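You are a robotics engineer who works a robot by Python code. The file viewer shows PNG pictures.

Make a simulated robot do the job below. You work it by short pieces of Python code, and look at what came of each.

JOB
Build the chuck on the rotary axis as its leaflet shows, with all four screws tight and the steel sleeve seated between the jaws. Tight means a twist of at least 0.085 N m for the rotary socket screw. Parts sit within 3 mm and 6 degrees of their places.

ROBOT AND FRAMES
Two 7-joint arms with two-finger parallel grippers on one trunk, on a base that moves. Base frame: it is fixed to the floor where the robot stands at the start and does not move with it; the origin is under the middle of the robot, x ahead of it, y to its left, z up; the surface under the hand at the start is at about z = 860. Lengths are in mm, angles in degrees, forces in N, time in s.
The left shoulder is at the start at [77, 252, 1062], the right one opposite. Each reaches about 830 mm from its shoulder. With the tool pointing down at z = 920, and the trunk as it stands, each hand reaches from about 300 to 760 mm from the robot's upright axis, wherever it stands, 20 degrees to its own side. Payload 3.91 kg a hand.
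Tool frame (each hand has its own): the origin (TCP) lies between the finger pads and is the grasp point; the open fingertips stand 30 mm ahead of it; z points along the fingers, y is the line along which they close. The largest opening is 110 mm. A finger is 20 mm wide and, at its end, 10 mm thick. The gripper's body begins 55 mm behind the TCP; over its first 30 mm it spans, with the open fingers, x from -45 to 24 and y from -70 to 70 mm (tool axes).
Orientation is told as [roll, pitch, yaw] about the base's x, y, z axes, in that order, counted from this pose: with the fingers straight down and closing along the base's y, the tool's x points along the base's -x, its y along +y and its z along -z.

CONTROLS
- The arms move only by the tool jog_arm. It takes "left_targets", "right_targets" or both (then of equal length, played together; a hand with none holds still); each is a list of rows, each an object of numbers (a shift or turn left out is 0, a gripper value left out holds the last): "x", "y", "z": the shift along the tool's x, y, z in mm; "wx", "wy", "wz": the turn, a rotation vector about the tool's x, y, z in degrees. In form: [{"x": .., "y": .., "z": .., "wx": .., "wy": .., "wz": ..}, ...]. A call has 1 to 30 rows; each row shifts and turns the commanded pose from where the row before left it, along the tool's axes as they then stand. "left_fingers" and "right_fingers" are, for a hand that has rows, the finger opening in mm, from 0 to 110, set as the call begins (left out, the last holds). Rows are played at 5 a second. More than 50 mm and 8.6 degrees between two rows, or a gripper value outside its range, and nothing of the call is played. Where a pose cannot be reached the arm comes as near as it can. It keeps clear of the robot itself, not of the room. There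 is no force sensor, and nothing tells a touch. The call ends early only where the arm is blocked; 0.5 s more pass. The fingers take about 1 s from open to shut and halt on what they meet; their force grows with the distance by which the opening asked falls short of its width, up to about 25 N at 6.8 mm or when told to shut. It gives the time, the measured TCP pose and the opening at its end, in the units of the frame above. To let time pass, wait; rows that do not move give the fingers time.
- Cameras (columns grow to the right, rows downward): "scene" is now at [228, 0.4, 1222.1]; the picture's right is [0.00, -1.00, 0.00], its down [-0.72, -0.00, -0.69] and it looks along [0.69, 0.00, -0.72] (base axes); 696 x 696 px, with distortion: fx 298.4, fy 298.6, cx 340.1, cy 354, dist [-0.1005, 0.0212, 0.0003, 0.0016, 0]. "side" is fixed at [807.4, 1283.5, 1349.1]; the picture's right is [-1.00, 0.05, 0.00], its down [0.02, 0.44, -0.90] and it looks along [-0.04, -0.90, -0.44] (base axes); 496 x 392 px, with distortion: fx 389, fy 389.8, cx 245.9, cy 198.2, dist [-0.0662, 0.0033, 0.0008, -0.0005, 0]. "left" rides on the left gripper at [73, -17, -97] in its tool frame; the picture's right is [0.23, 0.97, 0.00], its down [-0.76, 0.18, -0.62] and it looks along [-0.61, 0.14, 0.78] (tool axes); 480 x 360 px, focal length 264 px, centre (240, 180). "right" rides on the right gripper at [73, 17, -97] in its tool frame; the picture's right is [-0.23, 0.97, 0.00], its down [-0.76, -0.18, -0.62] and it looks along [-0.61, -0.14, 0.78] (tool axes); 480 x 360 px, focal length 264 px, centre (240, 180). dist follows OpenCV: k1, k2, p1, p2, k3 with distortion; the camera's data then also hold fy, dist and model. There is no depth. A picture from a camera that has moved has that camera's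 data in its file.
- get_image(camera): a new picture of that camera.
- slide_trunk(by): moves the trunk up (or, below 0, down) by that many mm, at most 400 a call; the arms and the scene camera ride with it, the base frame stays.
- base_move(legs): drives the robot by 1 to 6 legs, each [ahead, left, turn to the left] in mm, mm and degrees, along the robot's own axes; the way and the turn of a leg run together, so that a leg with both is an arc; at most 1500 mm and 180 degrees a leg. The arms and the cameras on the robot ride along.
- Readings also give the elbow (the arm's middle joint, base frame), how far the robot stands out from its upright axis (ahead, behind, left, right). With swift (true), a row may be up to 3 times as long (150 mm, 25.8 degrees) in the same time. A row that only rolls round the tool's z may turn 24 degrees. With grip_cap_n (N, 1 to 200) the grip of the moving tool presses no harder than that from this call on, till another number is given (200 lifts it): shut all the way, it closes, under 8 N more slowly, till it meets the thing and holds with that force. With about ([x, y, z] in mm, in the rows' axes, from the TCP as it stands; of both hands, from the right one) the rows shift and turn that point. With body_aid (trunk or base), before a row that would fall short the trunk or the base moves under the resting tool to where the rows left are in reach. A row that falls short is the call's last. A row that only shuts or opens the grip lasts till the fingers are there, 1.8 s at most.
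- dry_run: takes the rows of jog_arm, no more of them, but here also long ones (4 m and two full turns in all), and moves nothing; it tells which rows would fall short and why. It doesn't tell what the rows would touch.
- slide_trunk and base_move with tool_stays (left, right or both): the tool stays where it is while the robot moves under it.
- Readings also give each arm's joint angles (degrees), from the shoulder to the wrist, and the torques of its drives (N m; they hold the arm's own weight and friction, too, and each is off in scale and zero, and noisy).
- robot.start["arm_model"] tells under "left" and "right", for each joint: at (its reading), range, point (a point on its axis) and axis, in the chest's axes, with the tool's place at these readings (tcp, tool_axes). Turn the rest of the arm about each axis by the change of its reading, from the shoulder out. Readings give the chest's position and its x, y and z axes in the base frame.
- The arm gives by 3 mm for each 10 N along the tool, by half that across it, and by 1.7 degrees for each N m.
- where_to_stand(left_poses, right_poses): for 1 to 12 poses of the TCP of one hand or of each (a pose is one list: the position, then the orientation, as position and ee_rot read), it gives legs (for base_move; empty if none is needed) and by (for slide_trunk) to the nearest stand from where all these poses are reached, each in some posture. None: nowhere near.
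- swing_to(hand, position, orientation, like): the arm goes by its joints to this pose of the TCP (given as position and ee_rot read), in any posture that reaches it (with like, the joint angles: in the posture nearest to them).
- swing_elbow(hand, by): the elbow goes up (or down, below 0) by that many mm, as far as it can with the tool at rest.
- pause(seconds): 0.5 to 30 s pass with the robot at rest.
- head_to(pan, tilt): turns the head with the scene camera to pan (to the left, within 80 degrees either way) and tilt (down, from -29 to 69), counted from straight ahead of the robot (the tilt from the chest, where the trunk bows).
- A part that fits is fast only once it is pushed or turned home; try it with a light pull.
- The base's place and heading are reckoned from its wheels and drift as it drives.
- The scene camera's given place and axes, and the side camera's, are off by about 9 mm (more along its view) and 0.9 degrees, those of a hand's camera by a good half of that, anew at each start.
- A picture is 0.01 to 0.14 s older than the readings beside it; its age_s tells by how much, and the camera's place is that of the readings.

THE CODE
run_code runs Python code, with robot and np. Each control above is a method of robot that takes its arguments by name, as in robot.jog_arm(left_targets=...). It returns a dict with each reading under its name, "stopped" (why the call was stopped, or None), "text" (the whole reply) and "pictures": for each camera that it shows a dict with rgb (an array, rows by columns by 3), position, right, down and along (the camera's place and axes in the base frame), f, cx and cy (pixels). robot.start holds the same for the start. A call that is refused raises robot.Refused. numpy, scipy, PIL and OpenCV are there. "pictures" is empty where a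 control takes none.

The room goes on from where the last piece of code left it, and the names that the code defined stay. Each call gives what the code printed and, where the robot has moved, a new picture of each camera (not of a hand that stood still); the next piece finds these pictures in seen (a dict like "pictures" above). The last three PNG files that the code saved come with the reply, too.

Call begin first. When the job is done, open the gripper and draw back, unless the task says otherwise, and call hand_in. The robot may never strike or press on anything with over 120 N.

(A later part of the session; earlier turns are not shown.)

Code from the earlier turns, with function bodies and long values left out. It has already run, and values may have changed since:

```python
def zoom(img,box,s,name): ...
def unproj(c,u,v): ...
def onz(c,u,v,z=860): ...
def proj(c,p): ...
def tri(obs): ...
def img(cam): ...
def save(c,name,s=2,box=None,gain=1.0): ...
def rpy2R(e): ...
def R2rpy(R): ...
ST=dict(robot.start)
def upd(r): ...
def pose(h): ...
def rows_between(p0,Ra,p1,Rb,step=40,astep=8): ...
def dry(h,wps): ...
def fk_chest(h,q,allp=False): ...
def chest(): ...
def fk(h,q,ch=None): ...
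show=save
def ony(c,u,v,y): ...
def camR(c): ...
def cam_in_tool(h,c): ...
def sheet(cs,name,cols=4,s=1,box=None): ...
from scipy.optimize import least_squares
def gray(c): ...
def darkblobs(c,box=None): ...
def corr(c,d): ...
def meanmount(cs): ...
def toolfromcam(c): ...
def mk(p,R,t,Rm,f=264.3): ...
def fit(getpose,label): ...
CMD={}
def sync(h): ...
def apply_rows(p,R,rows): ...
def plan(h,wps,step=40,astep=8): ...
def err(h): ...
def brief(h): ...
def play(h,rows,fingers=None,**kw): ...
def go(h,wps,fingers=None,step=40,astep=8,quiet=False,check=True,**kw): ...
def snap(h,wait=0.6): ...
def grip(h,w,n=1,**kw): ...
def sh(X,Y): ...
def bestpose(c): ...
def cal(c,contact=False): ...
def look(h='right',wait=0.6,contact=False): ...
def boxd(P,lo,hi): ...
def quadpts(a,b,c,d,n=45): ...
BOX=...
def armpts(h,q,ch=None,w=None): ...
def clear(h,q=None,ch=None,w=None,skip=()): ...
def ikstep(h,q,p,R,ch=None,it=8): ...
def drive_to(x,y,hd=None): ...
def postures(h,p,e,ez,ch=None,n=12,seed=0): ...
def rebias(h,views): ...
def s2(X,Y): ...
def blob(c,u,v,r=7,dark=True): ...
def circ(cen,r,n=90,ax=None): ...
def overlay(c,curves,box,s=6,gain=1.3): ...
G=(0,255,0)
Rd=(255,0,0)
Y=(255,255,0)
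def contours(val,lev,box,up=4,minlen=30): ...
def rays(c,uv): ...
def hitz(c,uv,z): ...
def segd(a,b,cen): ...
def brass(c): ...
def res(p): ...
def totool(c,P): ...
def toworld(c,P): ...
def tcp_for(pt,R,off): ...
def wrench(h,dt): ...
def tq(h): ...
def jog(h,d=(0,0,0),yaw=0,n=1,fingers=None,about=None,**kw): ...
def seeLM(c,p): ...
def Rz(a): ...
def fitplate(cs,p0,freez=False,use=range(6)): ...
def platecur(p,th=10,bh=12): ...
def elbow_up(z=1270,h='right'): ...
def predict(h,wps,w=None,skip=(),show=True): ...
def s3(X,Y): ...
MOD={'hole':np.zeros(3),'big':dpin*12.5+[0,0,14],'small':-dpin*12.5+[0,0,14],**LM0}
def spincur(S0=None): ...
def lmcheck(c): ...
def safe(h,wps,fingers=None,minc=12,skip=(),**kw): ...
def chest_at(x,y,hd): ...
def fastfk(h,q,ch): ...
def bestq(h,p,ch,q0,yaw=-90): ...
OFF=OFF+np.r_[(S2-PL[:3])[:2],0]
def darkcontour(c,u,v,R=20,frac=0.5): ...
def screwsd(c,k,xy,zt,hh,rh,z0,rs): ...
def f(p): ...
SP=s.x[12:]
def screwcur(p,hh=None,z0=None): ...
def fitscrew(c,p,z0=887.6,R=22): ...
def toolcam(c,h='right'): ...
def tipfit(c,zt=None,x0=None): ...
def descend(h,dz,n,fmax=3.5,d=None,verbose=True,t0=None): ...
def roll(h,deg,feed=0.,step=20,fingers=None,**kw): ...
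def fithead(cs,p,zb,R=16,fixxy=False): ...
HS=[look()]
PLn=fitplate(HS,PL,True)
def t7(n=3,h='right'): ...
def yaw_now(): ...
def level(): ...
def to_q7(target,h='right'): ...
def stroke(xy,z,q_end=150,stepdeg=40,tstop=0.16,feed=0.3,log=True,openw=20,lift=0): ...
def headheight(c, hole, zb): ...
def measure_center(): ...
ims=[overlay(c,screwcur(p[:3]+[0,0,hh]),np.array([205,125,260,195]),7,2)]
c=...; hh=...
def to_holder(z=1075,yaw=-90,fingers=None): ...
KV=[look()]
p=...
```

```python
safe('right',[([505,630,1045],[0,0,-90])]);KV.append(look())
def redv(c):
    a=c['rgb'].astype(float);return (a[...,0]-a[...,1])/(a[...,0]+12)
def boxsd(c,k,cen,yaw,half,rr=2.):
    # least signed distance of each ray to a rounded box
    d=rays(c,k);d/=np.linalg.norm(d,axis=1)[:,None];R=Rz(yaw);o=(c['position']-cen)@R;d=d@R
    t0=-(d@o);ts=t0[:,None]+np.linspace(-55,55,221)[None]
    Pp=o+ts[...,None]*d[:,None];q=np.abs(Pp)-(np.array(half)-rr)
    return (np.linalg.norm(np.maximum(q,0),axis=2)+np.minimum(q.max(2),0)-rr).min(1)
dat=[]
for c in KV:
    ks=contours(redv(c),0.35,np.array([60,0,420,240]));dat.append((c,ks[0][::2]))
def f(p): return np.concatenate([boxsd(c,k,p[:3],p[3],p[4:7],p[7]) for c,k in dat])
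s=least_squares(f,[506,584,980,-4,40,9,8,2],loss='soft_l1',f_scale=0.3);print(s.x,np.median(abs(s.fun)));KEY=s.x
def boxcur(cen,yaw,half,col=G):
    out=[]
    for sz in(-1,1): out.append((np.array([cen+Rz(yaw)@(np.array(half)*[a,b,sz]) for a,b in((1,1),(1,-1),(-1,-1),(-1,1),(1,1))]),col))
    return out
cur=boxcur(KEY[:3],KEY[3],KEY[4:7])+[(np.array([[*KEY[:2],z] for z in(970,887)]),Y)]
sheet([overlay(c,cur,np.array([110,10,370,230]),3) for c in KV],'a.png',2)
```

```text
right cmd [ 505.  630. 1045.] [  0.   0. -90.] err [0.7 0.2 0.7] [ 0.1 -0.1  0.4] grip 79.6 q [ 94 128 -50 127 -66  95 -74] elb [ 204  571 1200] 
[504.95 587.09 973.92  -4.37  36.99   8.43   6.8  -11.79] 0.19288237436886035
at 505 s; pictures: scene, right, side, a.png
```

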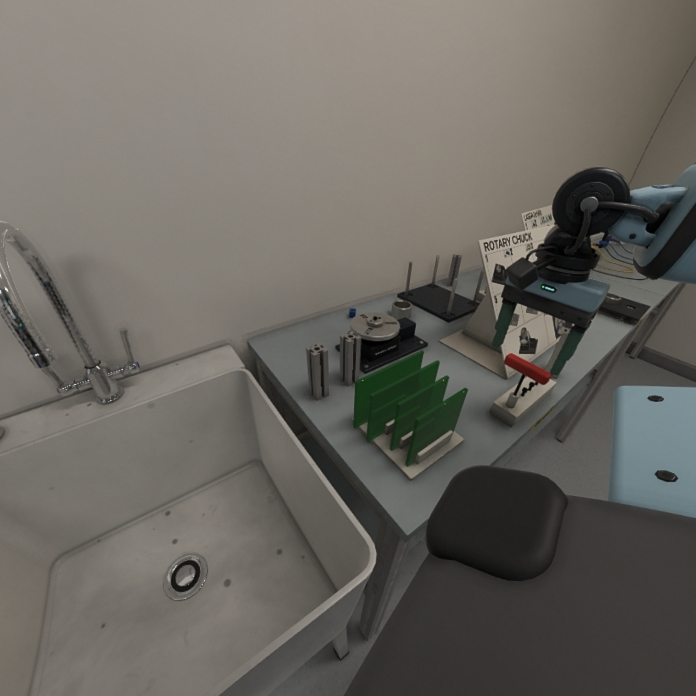

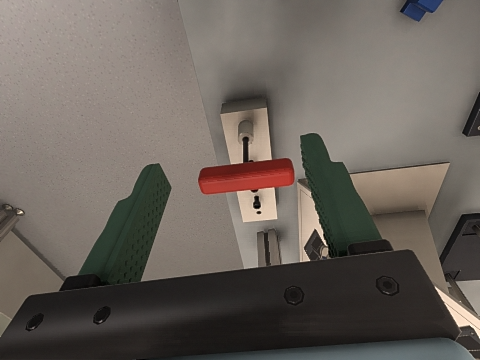

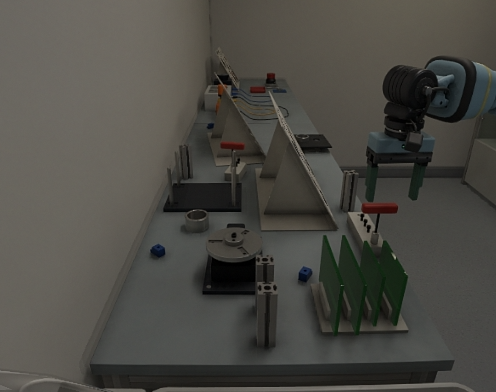

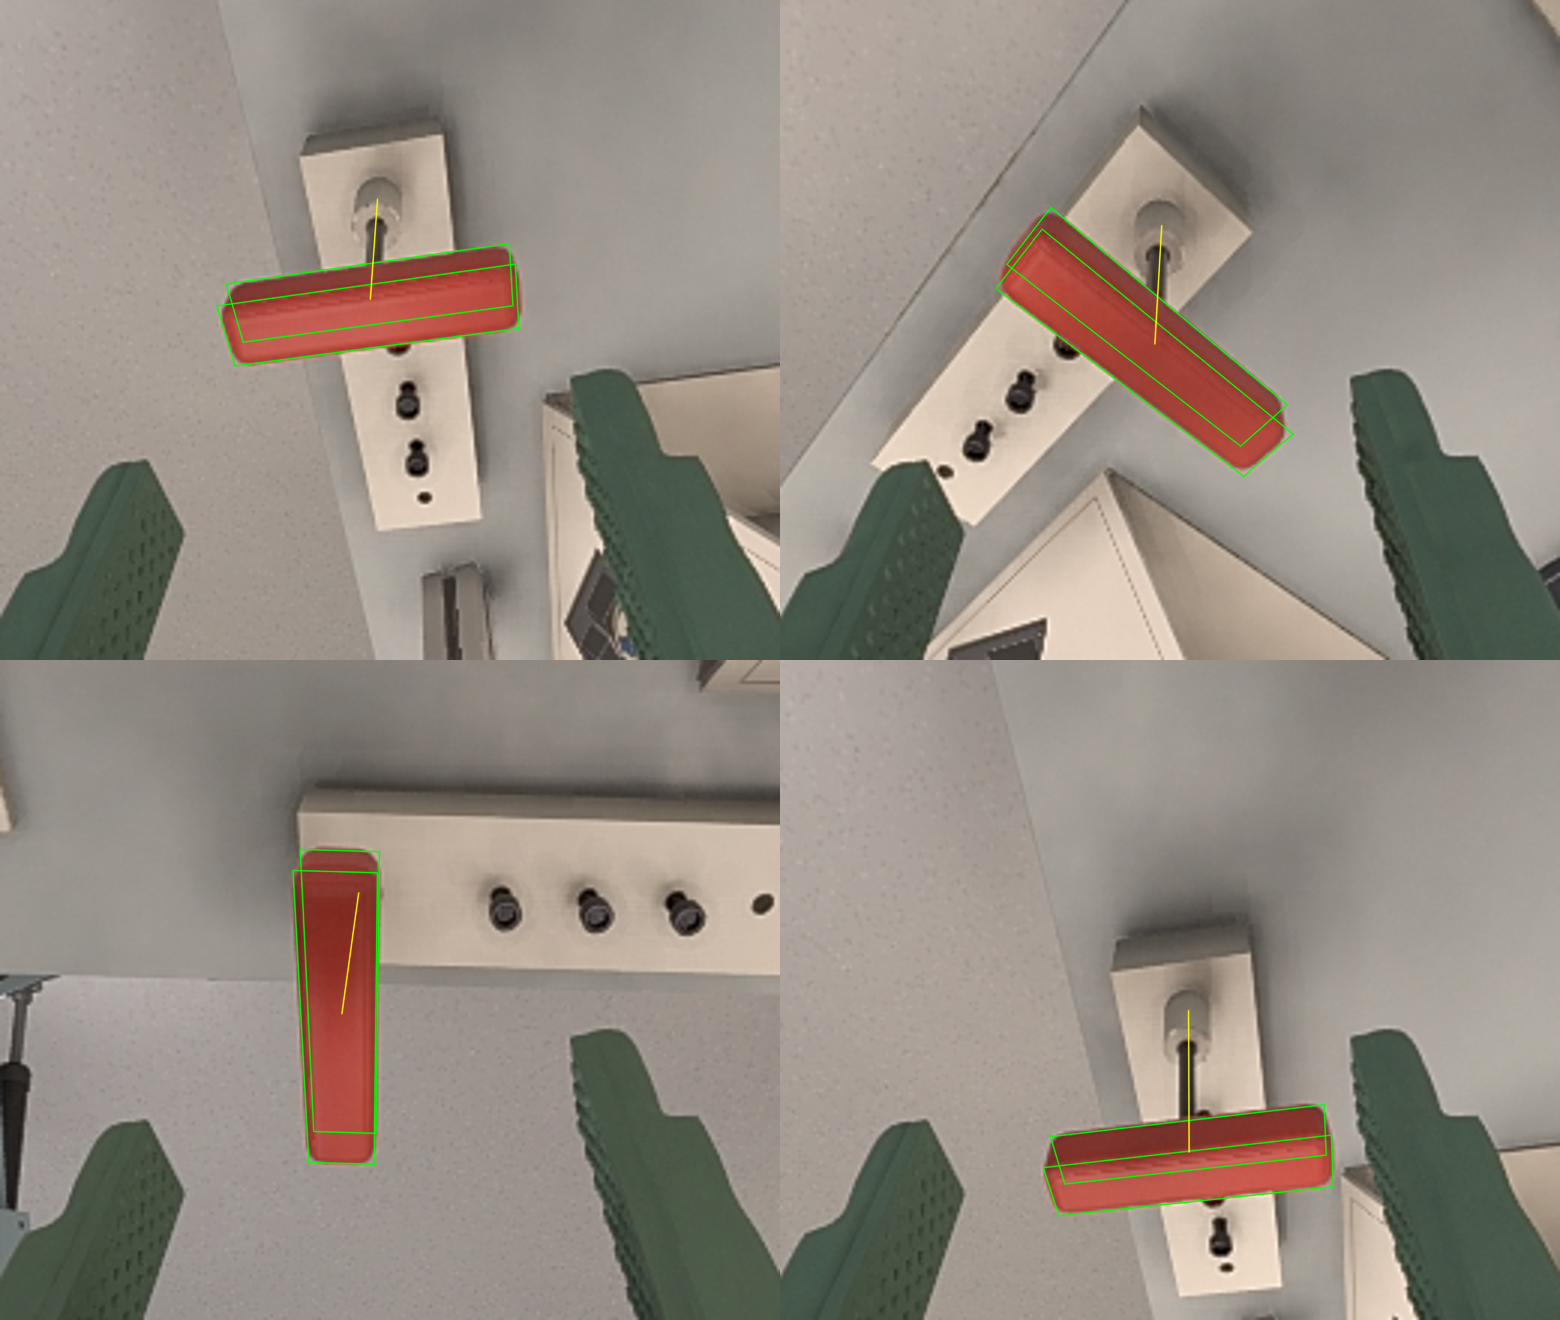

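```python
def f(p): return np.concatenate([boxsd(c,k,p[:3],p[3],p[4:7],3.) for c,k in dat])
s=least_squares(f,[506,584,975,-4,38,9,8],loss='soft_l1',f_scale=0.3);print(s.x,np.median(abs(s.fun)));KEY=s.x
BOX['key']=(tuple(KEY[:3]-OFF-[40,12,10]),tuple(KEY[:3]-OFF+[40,12,10]))
Rk=rpy2R([0,0,KEY[3]-90])
safe('right',[([*KEY[:2],1030],Rk)],fingers=98,skip=['key']);elbow_up(1240)
def fitkey(c,p0,use=(0,1,3)):
    ks=contours(redv(c),0.35,np.array([100,60,380,250]));k=ks[0][::2];p=np.array(p0,float)
    def f(x):
        q=p.copy();q[list(use)]=x;return boxsd(c,k,q[:3],q[3],KEY[4:7],3.)
    s=least_squares(f,p[list(use)],loss='cauchy',f_scale=0.3);p[list(use)]=s.x;return p,np.median(abs(s.fun))
c=look();p,e=fitkey(c,KEY[:4]);print(p,e,totool(c,p[:3]))
d=p[:2]-c['P'][:2]
safe('right',[([*(CMD['right'][0][:2]+d),980],Rk)],skip=['key'],step=10)
c=look();KEYPRE=c;show(c,'a.png',4,(110,80,370,260),1.3)
```

```text
[504.83 587.08 973.73  -4.27  37.18   8.47   8.77] 0.25760402524087667
right cmd [ 504.8  587.1 1030. ] [  0.    0.  -94.3] err [ 0.7 -1.7 -0. ] [0.2 0.1 0.3] grip 97.8 q [ 94 130 -56 121 -69  93 -79] elb [ 197  575 1194] 
[505.92 587.9  973.73  -4.18] 0.06142149672450081 [[ 1.21  0.98 56.55]]
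right cmd [505.8 588.3 980. ] [  0.    0.  -94.3] err [ 0.1 -0.1  1.9] [0.1 0.1 0.3] grip 97.8 q [ 85 133 -61 124 -70  78 -80] elb [ 203  584 1226]
at 510 s; pictures: scene, right, side, a.png
```

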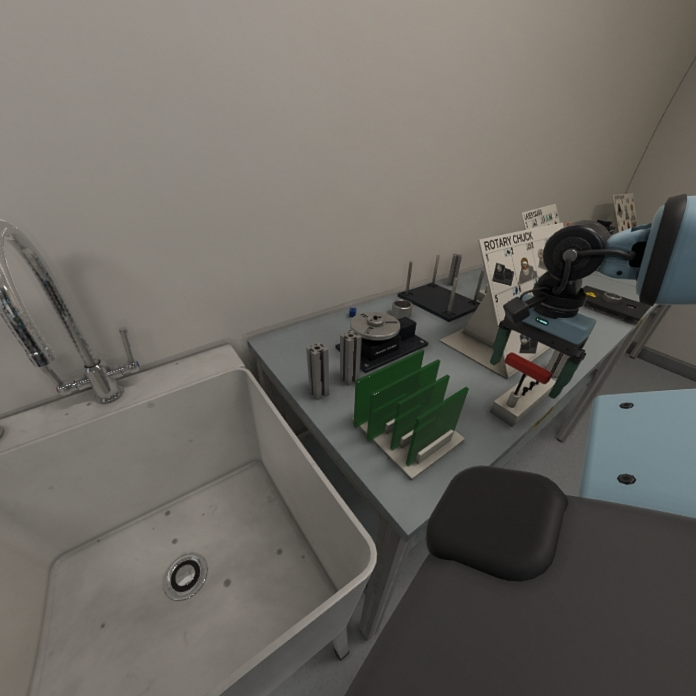

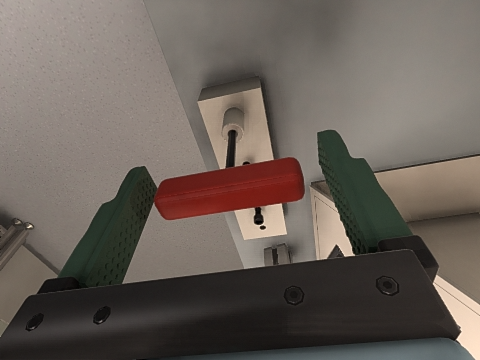

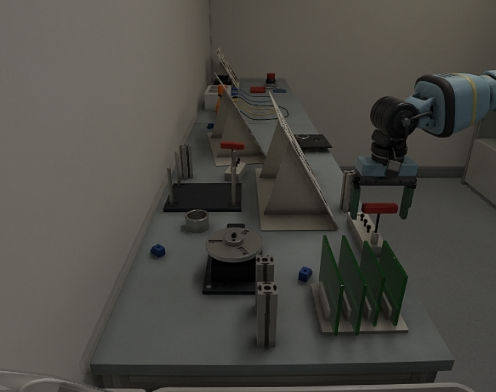

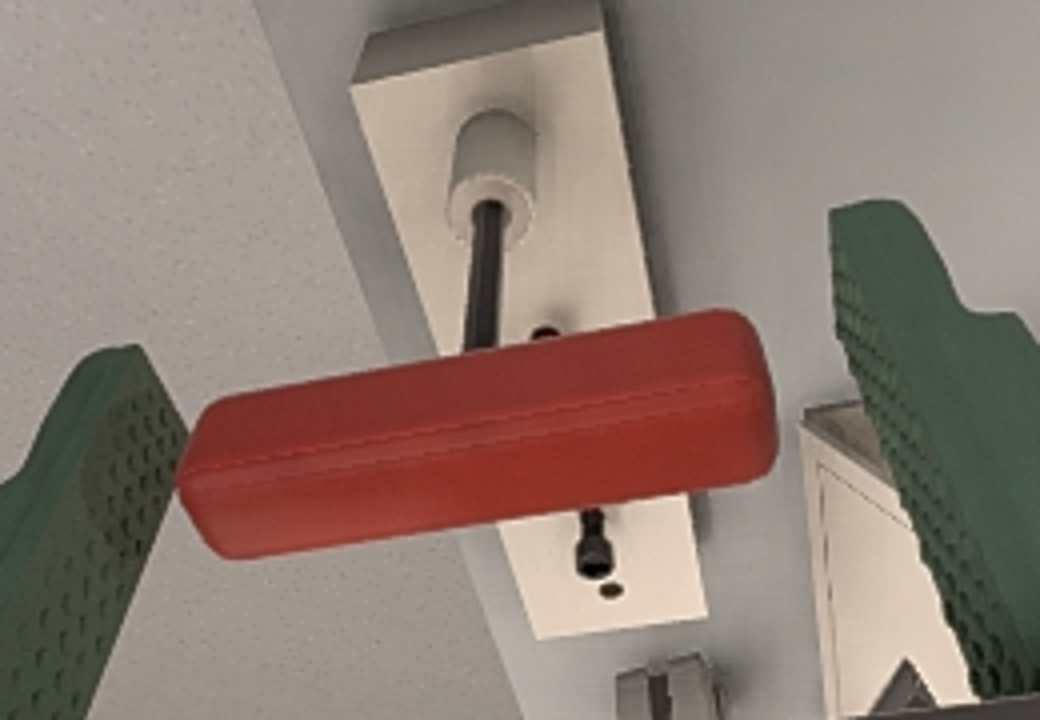

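```python
p,e=fitkey(KEYPRE,KEY[:4],use=(0,1,2,3));print(p,e,totool(KEYPRE,p[:3]))
p,e=fitkey(KEYPRE,KEY[:4]);print(p,e,totool(KEYPRE,p[:3]))
print(grip('right',79),grip('right',62,n=3));KEYCMD=(CMD['right'][0].copy(),CMD['right'][1].copy())
k0=look();p,e=fitkey(k0,KEY[:4]);print(p,e,totool(k0,p[:3]))
o=descend('right',0,4,d=[0,0,5],fmax=6)
ks=[k0,look()]
for i in range(3):
    jog('right',[0,0,15],n=3);ks.append(look())
brief('right')
sheet([overlay(c,[],np.array([205,75,260,185]),6,1.5) for c in ks],'a.png',5)
```

```text
[505.32 587.75 973.07  -4.22] 0.0667636804604319 [[-0.46 -0.33  7.47]]
[505.41 588.27 973.73  -4.2 ] 0.08365780214378482 [[ 0.07 -0.28  6.81]]
78.9 75.3
[505.97 588.28 973.73  -3.94] 0.08416099760844564 [[0.11 0.28 6.84]]
z985.0 ez1.8 F(0.0 0.0 0.0) | z990.0 ez0.4 F(0.2 0.0 -0.2) | z995.0 ez1.0 F(-0.9 0.3 -1.0) | z1000.0 ez1.9 F(-0.9 -0.4 -1.9) | 
right cmd [ 505.8  588.3 1045. ] [  0.    0.  -94.3] err [ 1.6 -0.   1.2] [0.1 0.1 0.3] grip 75.3 q [ 83 135 -51 120 -63  87 -82] elb [ 201  593 1240]
at 519 s; pictures: scene, right, side, a.png
```

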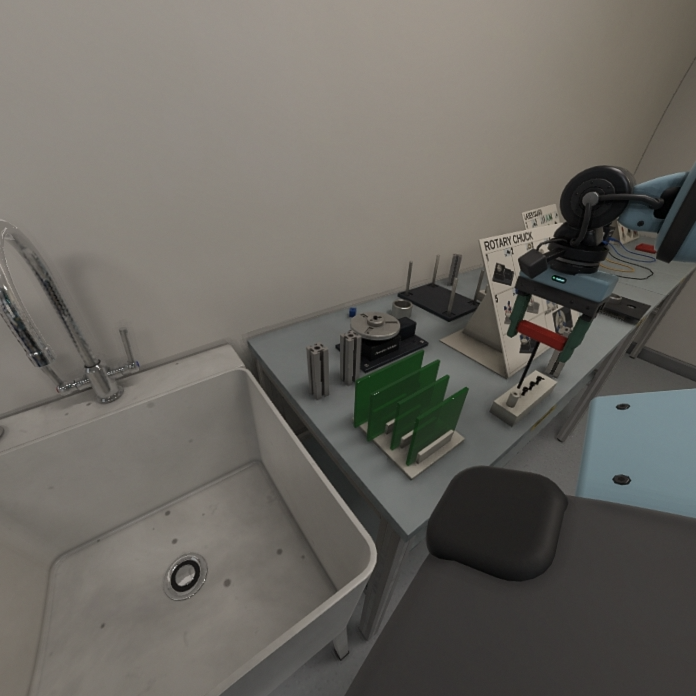

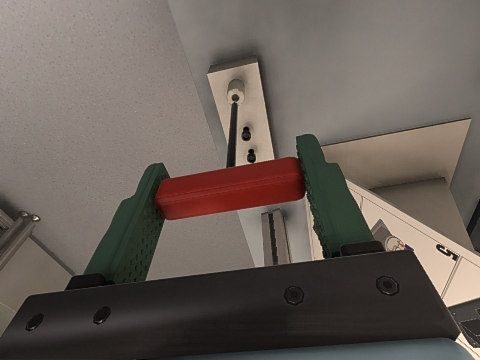

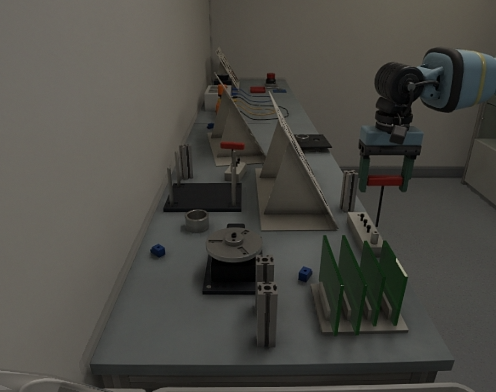

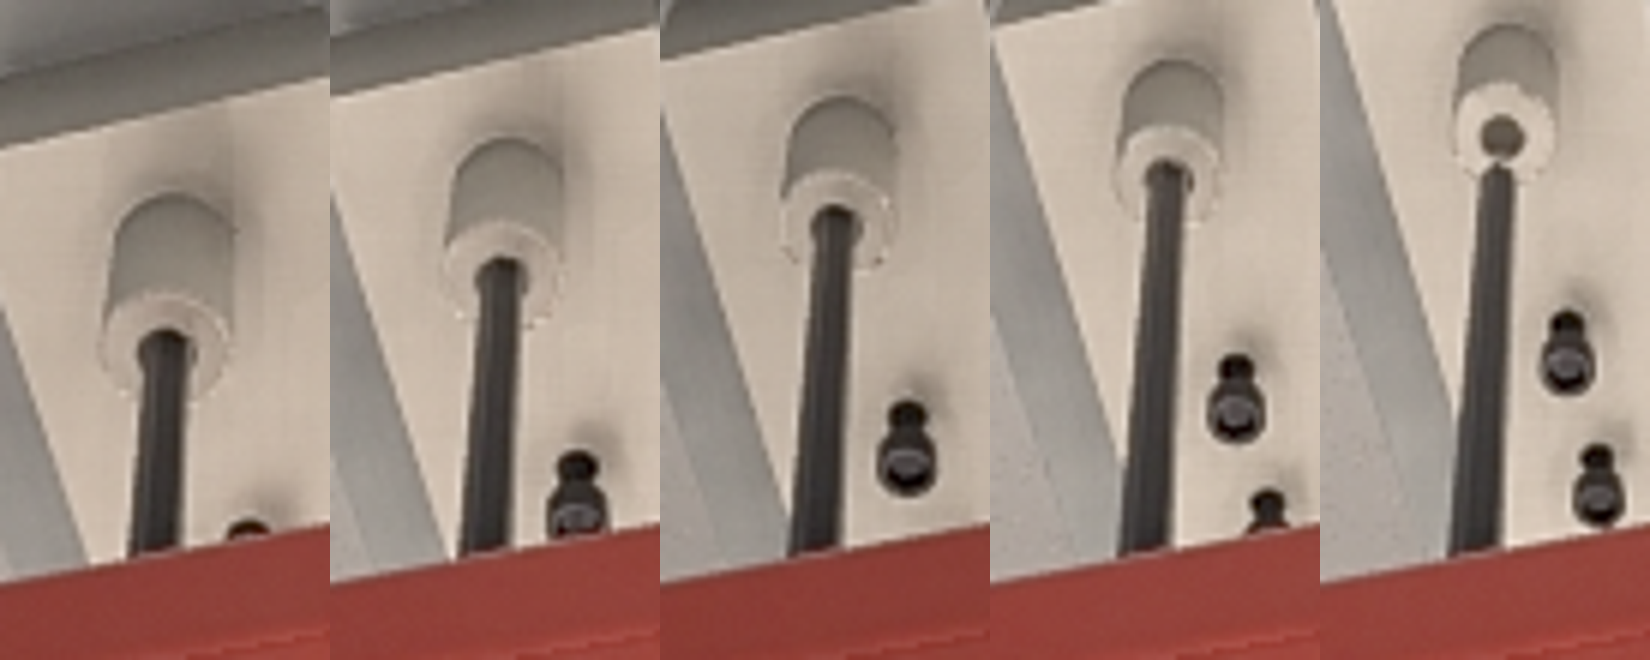

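```python
c=ks[-1];uv=blob(c,235,97,r=6);print(uv)
def s5(i,X,Y): return (205+(X-330*i)/6-.5,75+Y/6-.5)
t=tri([(c,*uv),(ks[0],*s5(0,166,350)),(ks[1],*s5(1,501,276)),(KV[1],110+(1159-780)/3-.5,10+254/3-.5),(KV[3],110+(1188-780)/3-.5,10+(1047-660)/3-.5)]);print(t);TUBE=t[0]
print(totool(k0,TUBE),totool(c,TUBE))
jog('right',[0,0,30],n=3)
safe('right',[([600,600,1085],Rk)],step=25,skip=['key']);c=look();KT=c
ct=toolcam(c)
for z in(105,110,115,120,125): print(z,proj(ct,[0,0,z]))
save(overlay(ct,[(np.array([[0,0,z] for z in(20,115)]),G),(circ([0,0,115],2.5),Rd)],np.array([220,95,250,135]),24,1.5),'a.png',1)
```

```text
(np.float64(234.88920085843466), np.float64(97.59588256749994))
(array([504.82, 586.94, 911.72]), [array([-0.3,  0.4]), array([0.1, 0.2]), array([0.1, 0.1]), array([ 0.1, -0. ]), array([ 0.1, -0.4])])
[[-1.41 -0.67 68.84]] [[ -1.52  -0.9  133.45]]
right cmd [ 600.  600. 1085.] [  0.    0.  -94.3] err [ 2.4 -1.9  0.5] [0.1 0.1 0.3] grip 75.3 q [ 65 123 -28 105 -62  93 -77] elb [ 295  578 1246] 
105 [234.22 109.47]
110 [234.4  106.93]
115 [234.58 104.48]
120 [234.75 102.11]
125 [234.92  99.82]
at 522 s; pictures: scene, right, side, a.png
```

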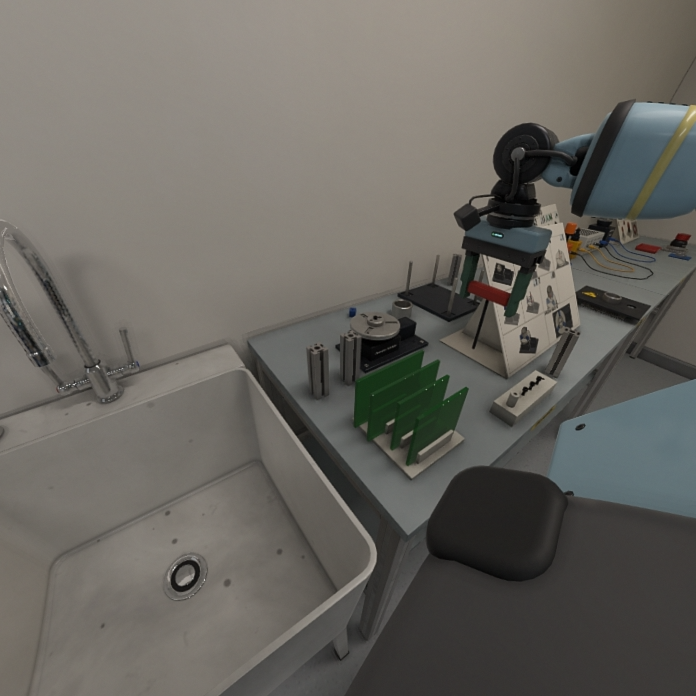

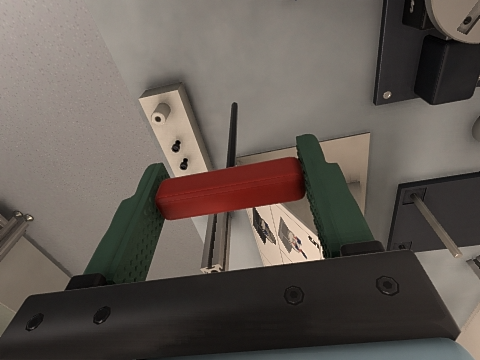

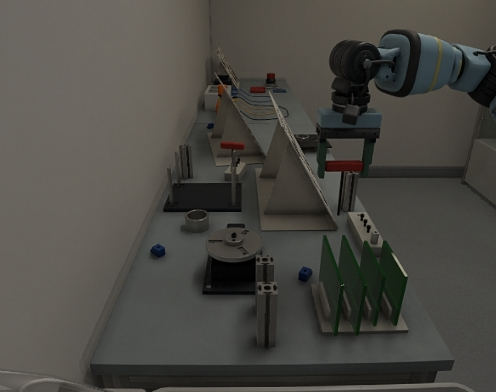

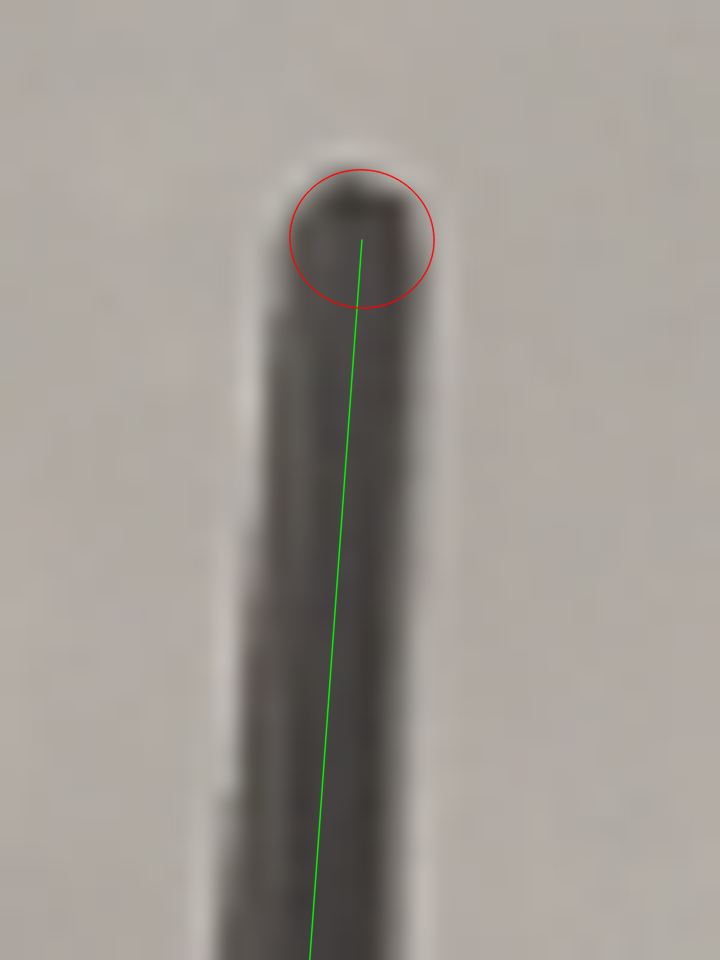

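```python
safe('right',[([730,630,1090],Rk)],step=25,skip=['key'],quiet=True);elbow_up(1260)
Rk2=rpy2R([0,0,-60])
safe('right',[([PLn[0],PLn[1],1085],Rk2)],step=25);elbow_up(1235);brief('right')
c=look();p=fitplate([c],PLn,use=[0,2,3,4,5]);print(totool(c,p[:3]))
# touch on the flat of the plate, 32 mm from the centre, between two slots
a=np.radians(PLn[3]+210+60);print(np.degrees(a)%360)
tp=PLn[:2]+33*np.array([np.cos(a),np.sin(a)])
safe('right',[([*tp,1085],Rk2),([*tp,1061],Rk2)],step=10)
o=descend('right',1,12,fmax=3)
c=look(contact=True);p=fitplate([c],PLn,use=[0,2,3,4,5],freez=True);print(totool(c,p[:3]));KTOUCH=c
show(c,'a.png',8,(170,50,300,160),1.4)
```

```text
right cmd [ 819.5  633.3 1085. ] [  0.   0. -60.] err [2.1 0.2 1.8] [-0.  -0.1  0.1] grip 75.3 q [  -7  130   23   56  -53   91 -121] elb [ 513  663 1248] 
right cmd [ 819.5  633.3 1085. ] [  0.   0. -60.] err [2.1 0.2 1.8] [-0.  -0.1  0.1] grip 75.3 q [  -7  130   23   56  -53   91 -121] elb [ 513  663 1248] 
plate [819.45 634.18 948.29 -95.99] 4 0.13
[[  0.84  -0.58 137.1 ]]
174.43329042145183
right cmd [ 786.7  636.5 1061. ] [  0.   0. -60.] err [-0.2 -0.   2. ] [-0.  -0.1 -0.1] grip 75.3 q [   2  124   19   71  -58   87 -114] elb [ 480  627 1250] 
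z1060.0 ez2.5 F(0.0 0.0 0.0) | z1059.0 ez1.7 F(0.4 -0.0 0.0) | z1058.0 ez1.3 F(0.4 0.2 0.1) | z1057.0 ez0.6 F(0.5 0.1 -0.1) | z1056.0 ez1.6 F(0.8 -0.2 0.0) | z1055.0 ez2.2 F(0.5 -0.1 0.1) | z1054.0 ez1.3 F(0.4 -0.0 -0.1) | z1053.0 ez2.2 F(1.5 -0.4 0.1) | z1052.0 ez2.9 F(1.6 0.6 -2.4) | z1051.0 ez3.9 F(0.6 1.1 -4.9) | contact

plate [819.32 633.23 948.53 -95.79] 3 0.03
[[-18.14  26.37 106.53]]
at 533 s; pictures: scene, right, side, a.png
```

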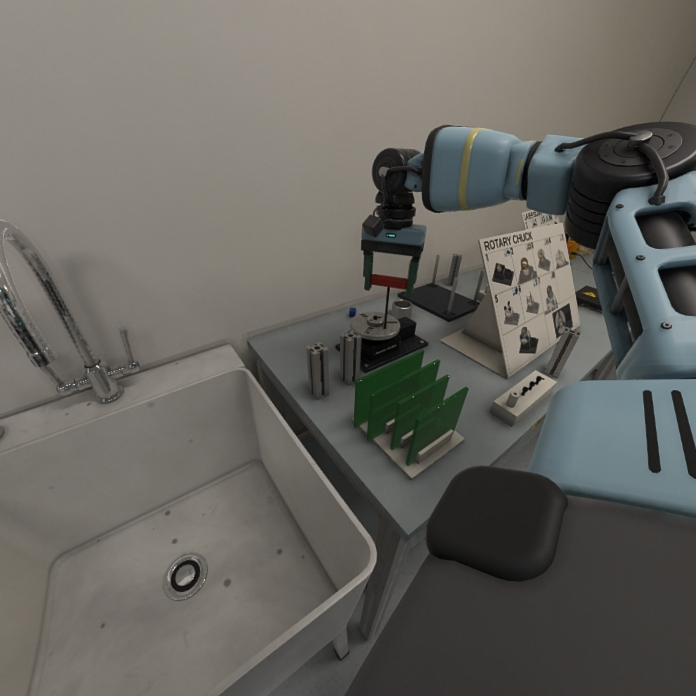

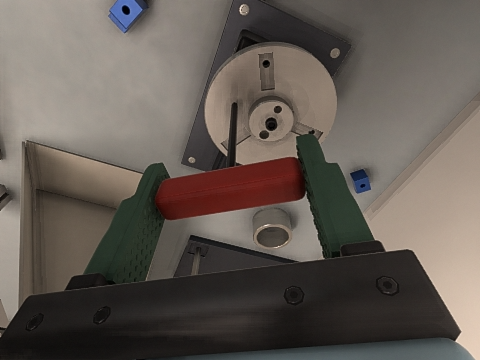

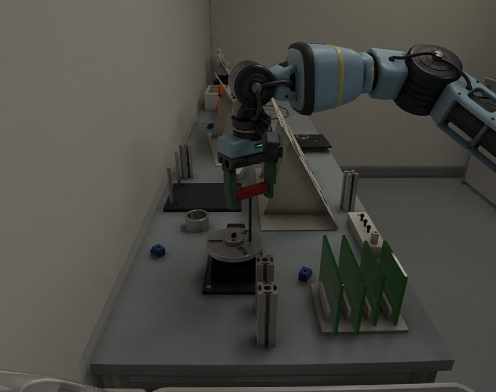

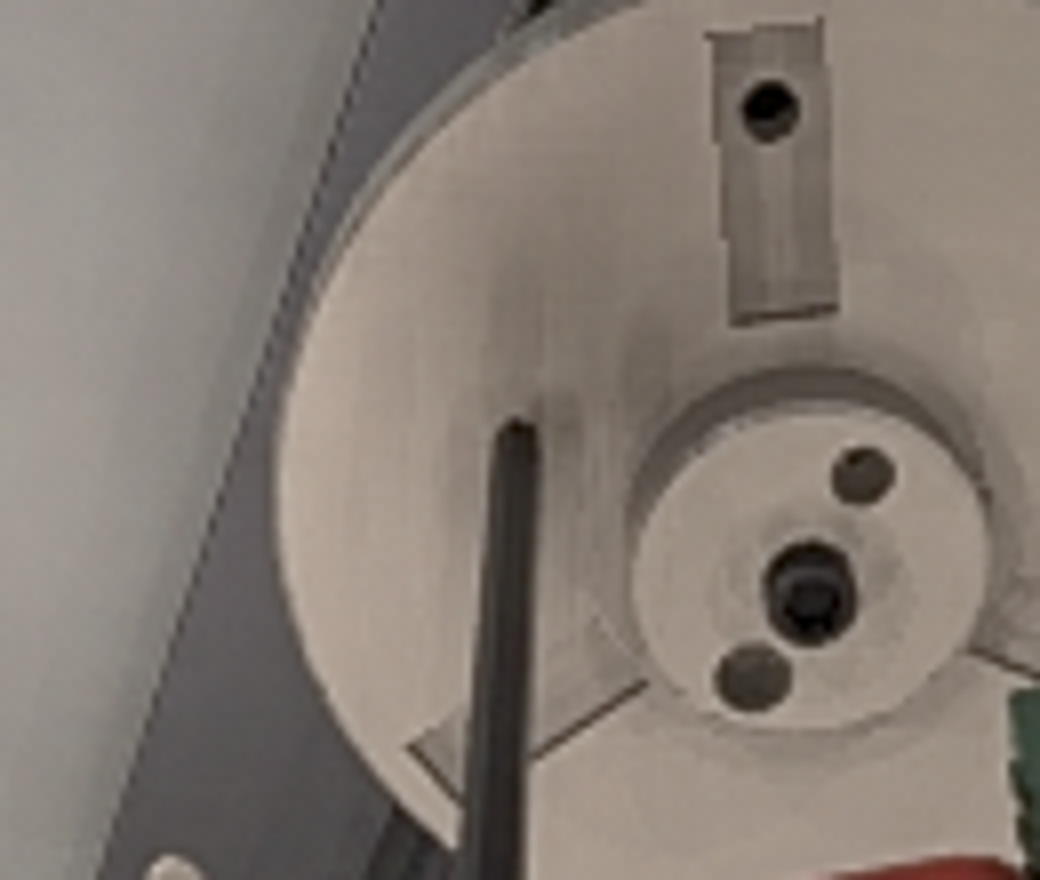

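```python
TIP=np.array([-0.2,-0.35,116.4])
jog('right',[0,0,30],n=3)
def rebias_now(n=4,d=3):
    vs=[]
    for i in range(n):
        jog('right',[0,0,d*(1 if i%2==0 else -1)]);vs.append(look(wait=0))
    rebias('right',vs);return vs
safe('right',[([*PLn[:2],1082],Rk2)],step=10,quiet=True)
vs=rebias_now()
PLk=fitplate(vs,PLn,use=[0,2,3,4,5]);print(fitplate(vs,PLn,use=[0,2,3,4,5],freez=True))
safe('right',[(tcp_for([*PLk[:2],PLk[2]+9],Rk2,TIP),Rk2)],step=4)
c=look();p=fitplate([c],PLk,use=[0,2,3,4,5]);d=p[:3]-toworld(c,TIP)[0];print(d)
save(overlay(c,[(circ(p[:3]+[0,0,6],4.5),G),(circ(toworld(c,TIP)[0],2),Rd)],np.array([215,80,255,125]),18,1.8),'a.png',1)
```

```text
bias [ 0.52 -0.33  0.92] [ 0.06 -0.2   0.  ] [-0.2  -0.05 -0.  ]
plate [820.32 633.74 948.29 -95.86] 16 0.15
plate [820.35 633.62 947.92 -95.86] 16 0.14
[820.35 633.62 947.92 -95.86]
right cmd [ 820.5  634.1 1073.7] [  0.   0. -60.] err [-0.6  0.1  0.7] [ 0.  -0.1  0. ] grip 75.3 q [  -7  130   23   58  -53   89 -120] elb [ 513  660 1250] 
plate [820.38 633.54 948.29 -95.84] 4 0.08
[-0.21 -0.54 -9.02]
at 538 s; pictures: scene, right, side, a.png
```

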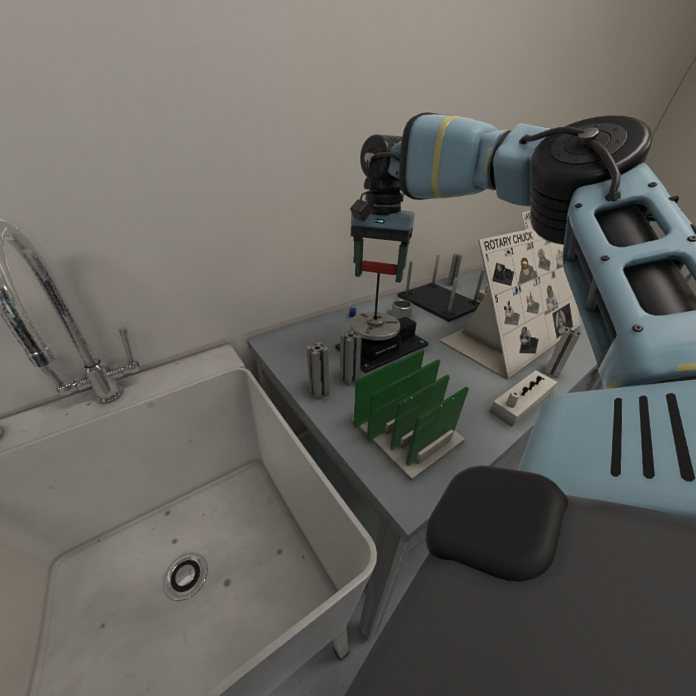

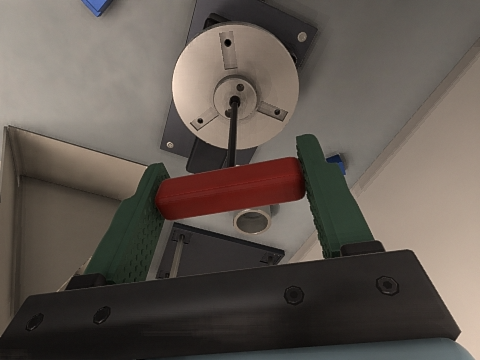

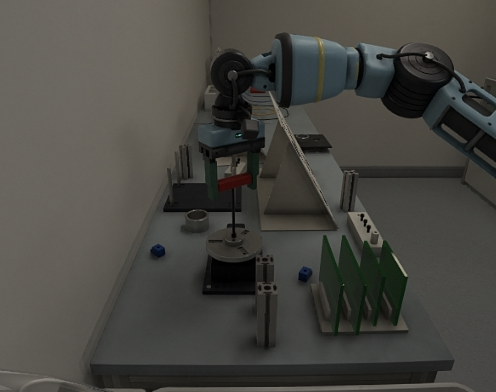

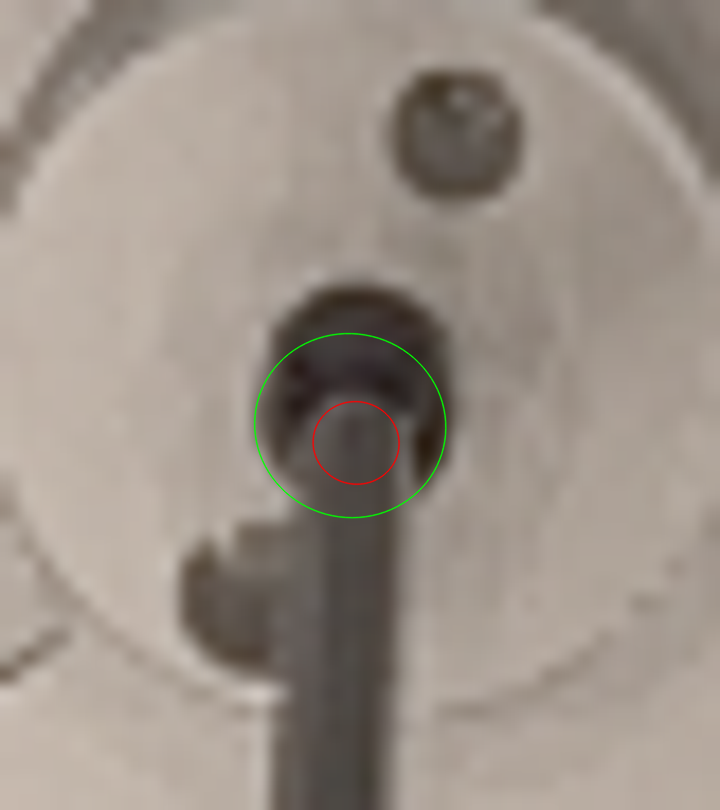

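```python
jog('right',[-0.05,-0.3,0])
TF=[]
o=descend('right',0.8,12,fmax=4)
zc=pose('right')[0][2];print('tip z over boss',zc-TIP[2]-PLk[2])
Tc=tq('right');z0=pose('right')[0][2]
for i in range(8):
    roll('right',5);t=tq('right');print(i,'dz %.2f'%(pose('right')[0][2]-z0),'t7',t[6],'F',wrench('right',t-Tc)[:3].round(1),'eyaw',err('right')[1][2].round(2),ST['right_grip_width'])
    if t[6]>0.15: break
c=look(contact=True);p=fitplate([c],PLk,use=[0,2,3,4,5],freez=True);print(p[:3]-toworld(c,TIP)[0])
save(overlay(c,[(circ(p[:3]+[0,0,6],4.5),G),(circ(toworld(c,TIP)[0],2),Rd)],np.array([215,80,255,125]),14,1.8),'a.png',1)
```

```text
z1072.9 ez0.2 F(0.0 0.0 0.0) | z1072.1 ez0.9 F(0.0 -0.3 0.5) | z1071.3 ez1.1 F(-0.3 0.5 -0.4) | z1070.5 ez-0.3 F(-0.1 0.2 -0.5) | z1069.7 ez0.5 F(2.1 -0.4 0.7) | z1068.9 ez1.3 F(-0.6 -0.1 -2.2) | z1068.1 ez2.0 F(2.0 0.3 -4.1) | contact

tip z over boss 5.412246168040724
0 dz 0.00 t7 0.06 F [-2.1  0.4 -0.5] eyaw -0.1 75.3
1 dz 0.00 t7 0.06 F [-2.3 -0.8 -0.6] eyaw 0.3 75.3
2 dz -0.10 t7 0.05 F [-2.4 -1.3 -0.2] eyaw 0.3 75.3
3 dz -0.10 t7 0.06 F [-2.5 -1.2  0.2] eyaw 0.1 75.3
4 dz -2.10 t7 0.03 F [-1.8 -2.3  3.9] eyaw 0.2 75.3
5 dz -2.20 t7 0.07 F [-3.9 -2.3  4. ] eyaw 0.0 75.3
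6 dz -2.20 t7 0.06 F [-1.5 -2.1  4.6] eyaw -0.0 75.3
7 dz -2.20 t7 0.05 F [-0.2 -3.3  5.2] eyaw -0.2 75.3
plate [820.28 633.44 948.29 -95.93] 3 0.09
[-0.59 -0.68 -3.73]
at 547 s; pictures: scene, right, side, a.png
```

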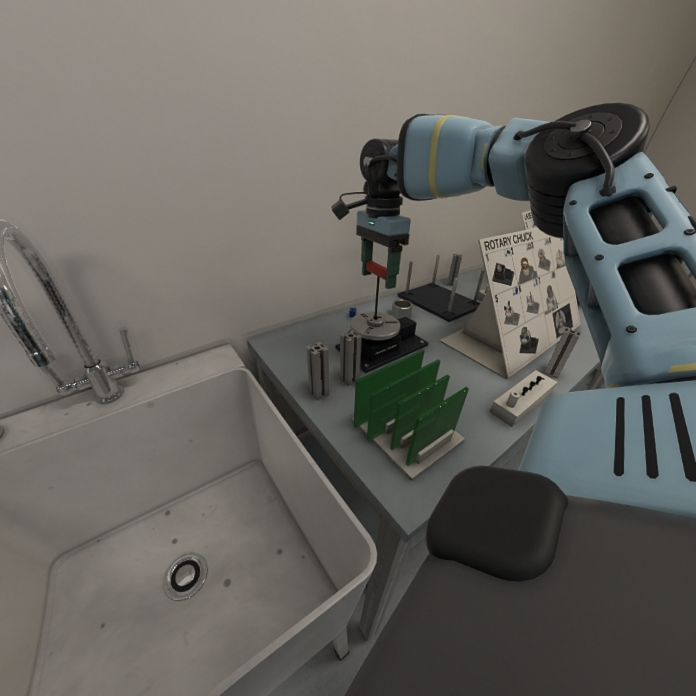

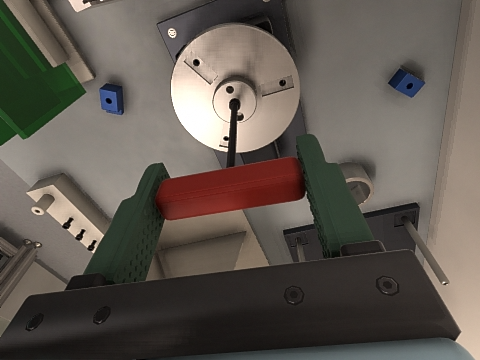

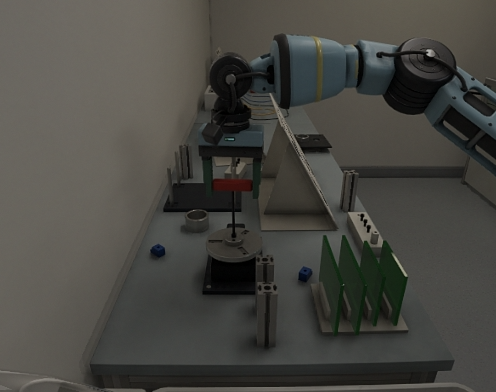

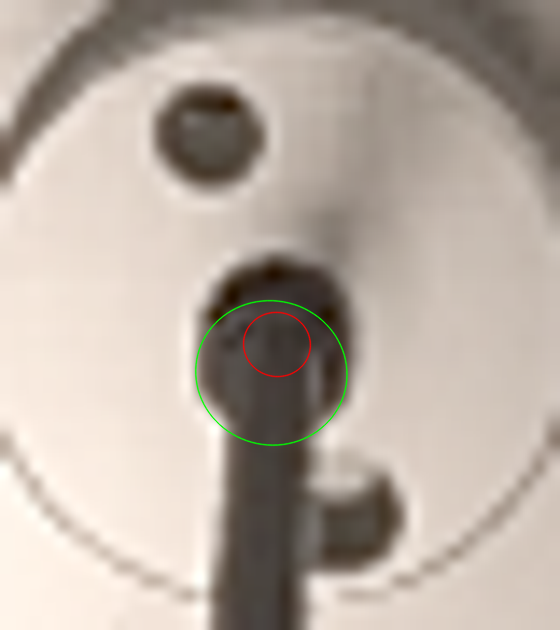

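```python
o=descend('right',0.7,7,fmax=3.5)
print('tip z over boss',pose('right')[0][2]-TIP[2]-PLk[2])
def tighten(maxdeg=150,step=5,tstop=0.2):
    L=[];tot=0
    while tot<maxdeg and ST['right_joint angles'][6]<155:
        st=step if (not L or L[-1][1]<0.11) else 2
        roll('right',st,0.8*st/360);tot+=st;t=ST['right_joint torques'][6]
        if t>0.11: t=np.mean(t7(2))
        L.append((tot,round(float(t),3),round(float(err('right')[1][2]),1)))
        if t>tstop: break
    print(L);return tot,L[-1][1]
tot,t=tighten(120)
brief('right');print(t7(5))
```

```text
z1067.4 ez0.5 F(0.0 0.0 0.0) | z1066.7 ez1.1 F(2.3 -0.1 -0.8) | z1066.0 ez1.8 F(-2.3 -0.3 -3.9) | contact

tip z over boss 3.1122461680407696
[(5, 0.15, 0.1), (7, 0.15, 0.2), (9, 0.155, 0.3), (11, 0.11, 0.4), (13, 0.18, 0.2), (15, 0.165, 0.3), (17, 0.185, 0.4), (19, 0.19, 0.4), (21, 0.185, 0.4), (23, 0.2, -0.0), (25, 0.185, 0.2), (27, 0.18, 0.4), (29, 0.19, 0.3), (31, 0.185, 0.4), (33, 0.175, 0.3), (35, 0.215, 0.1)]
right cmd [ 820.5  633.8 1065.9] [   0.    0. -135.] err [ 0.5 -1.   2.3] [ 0.1 -0.2  0.1] grip 75.3 q [ -5 134  11  59 -44  84 -49] elb [ 515  672 1266] 
[0.2, 0.15, 0.14, 0.11, 0.11]
at 566 s; pictures: scene, right, side
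```

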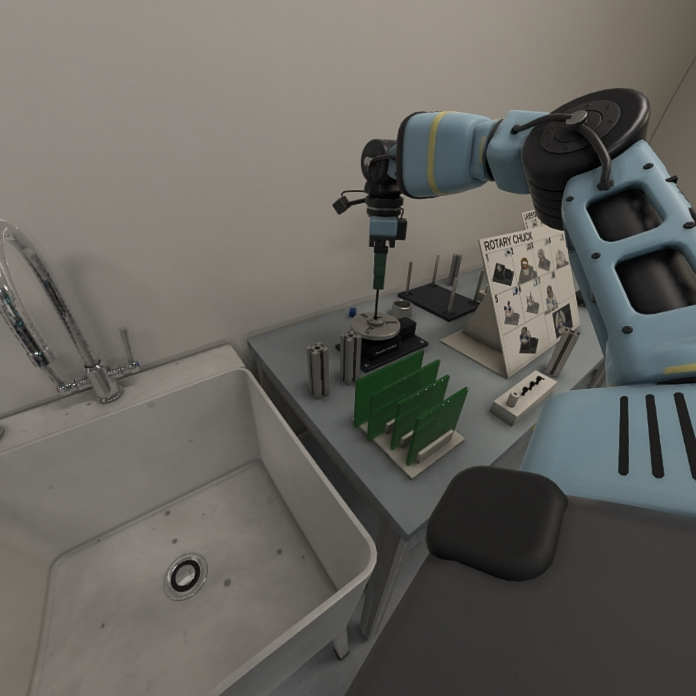

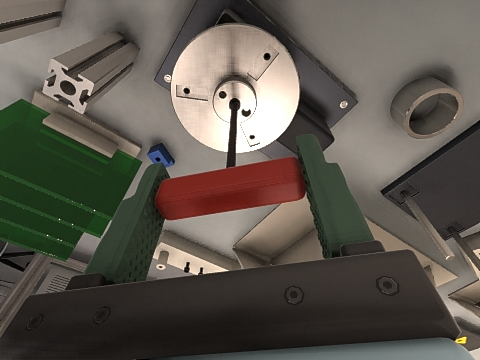

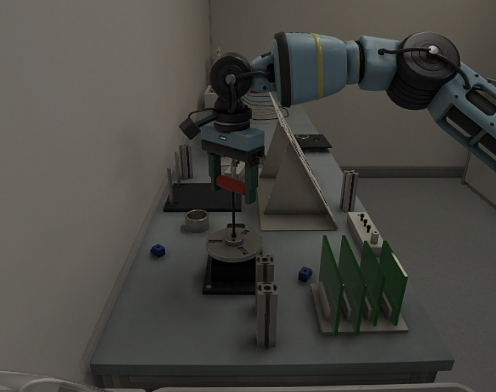

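```python
c=look(contact=True);p=fitplate([c],PLk,use=[0,2,3,4,5]);print(p,PLk,t7(4))
SPIN=np.r_[PLk[:2],PLk[2]-21.4];DTH=PLk[3]+94.6
cur=platecur(PLk,11,10)+[(circ(SPIN+Rz(DTH)@MOD[k],4),G) for k in('FL','FR','BL','BR')]
save(overlay(c,cur,np.array([130,0,370,180]),6,1.2),'a.png',1)
```

```text
plate [819.49 633.12 948.29 -95.81] 5 0.21
[819.49 633.12 948.29 -95.81] [820.32 633.74 948.29 -95.86] [0.11, 0.11, 0.1, 0.1]
at 568 s; pictures: scene, side, a.png
```

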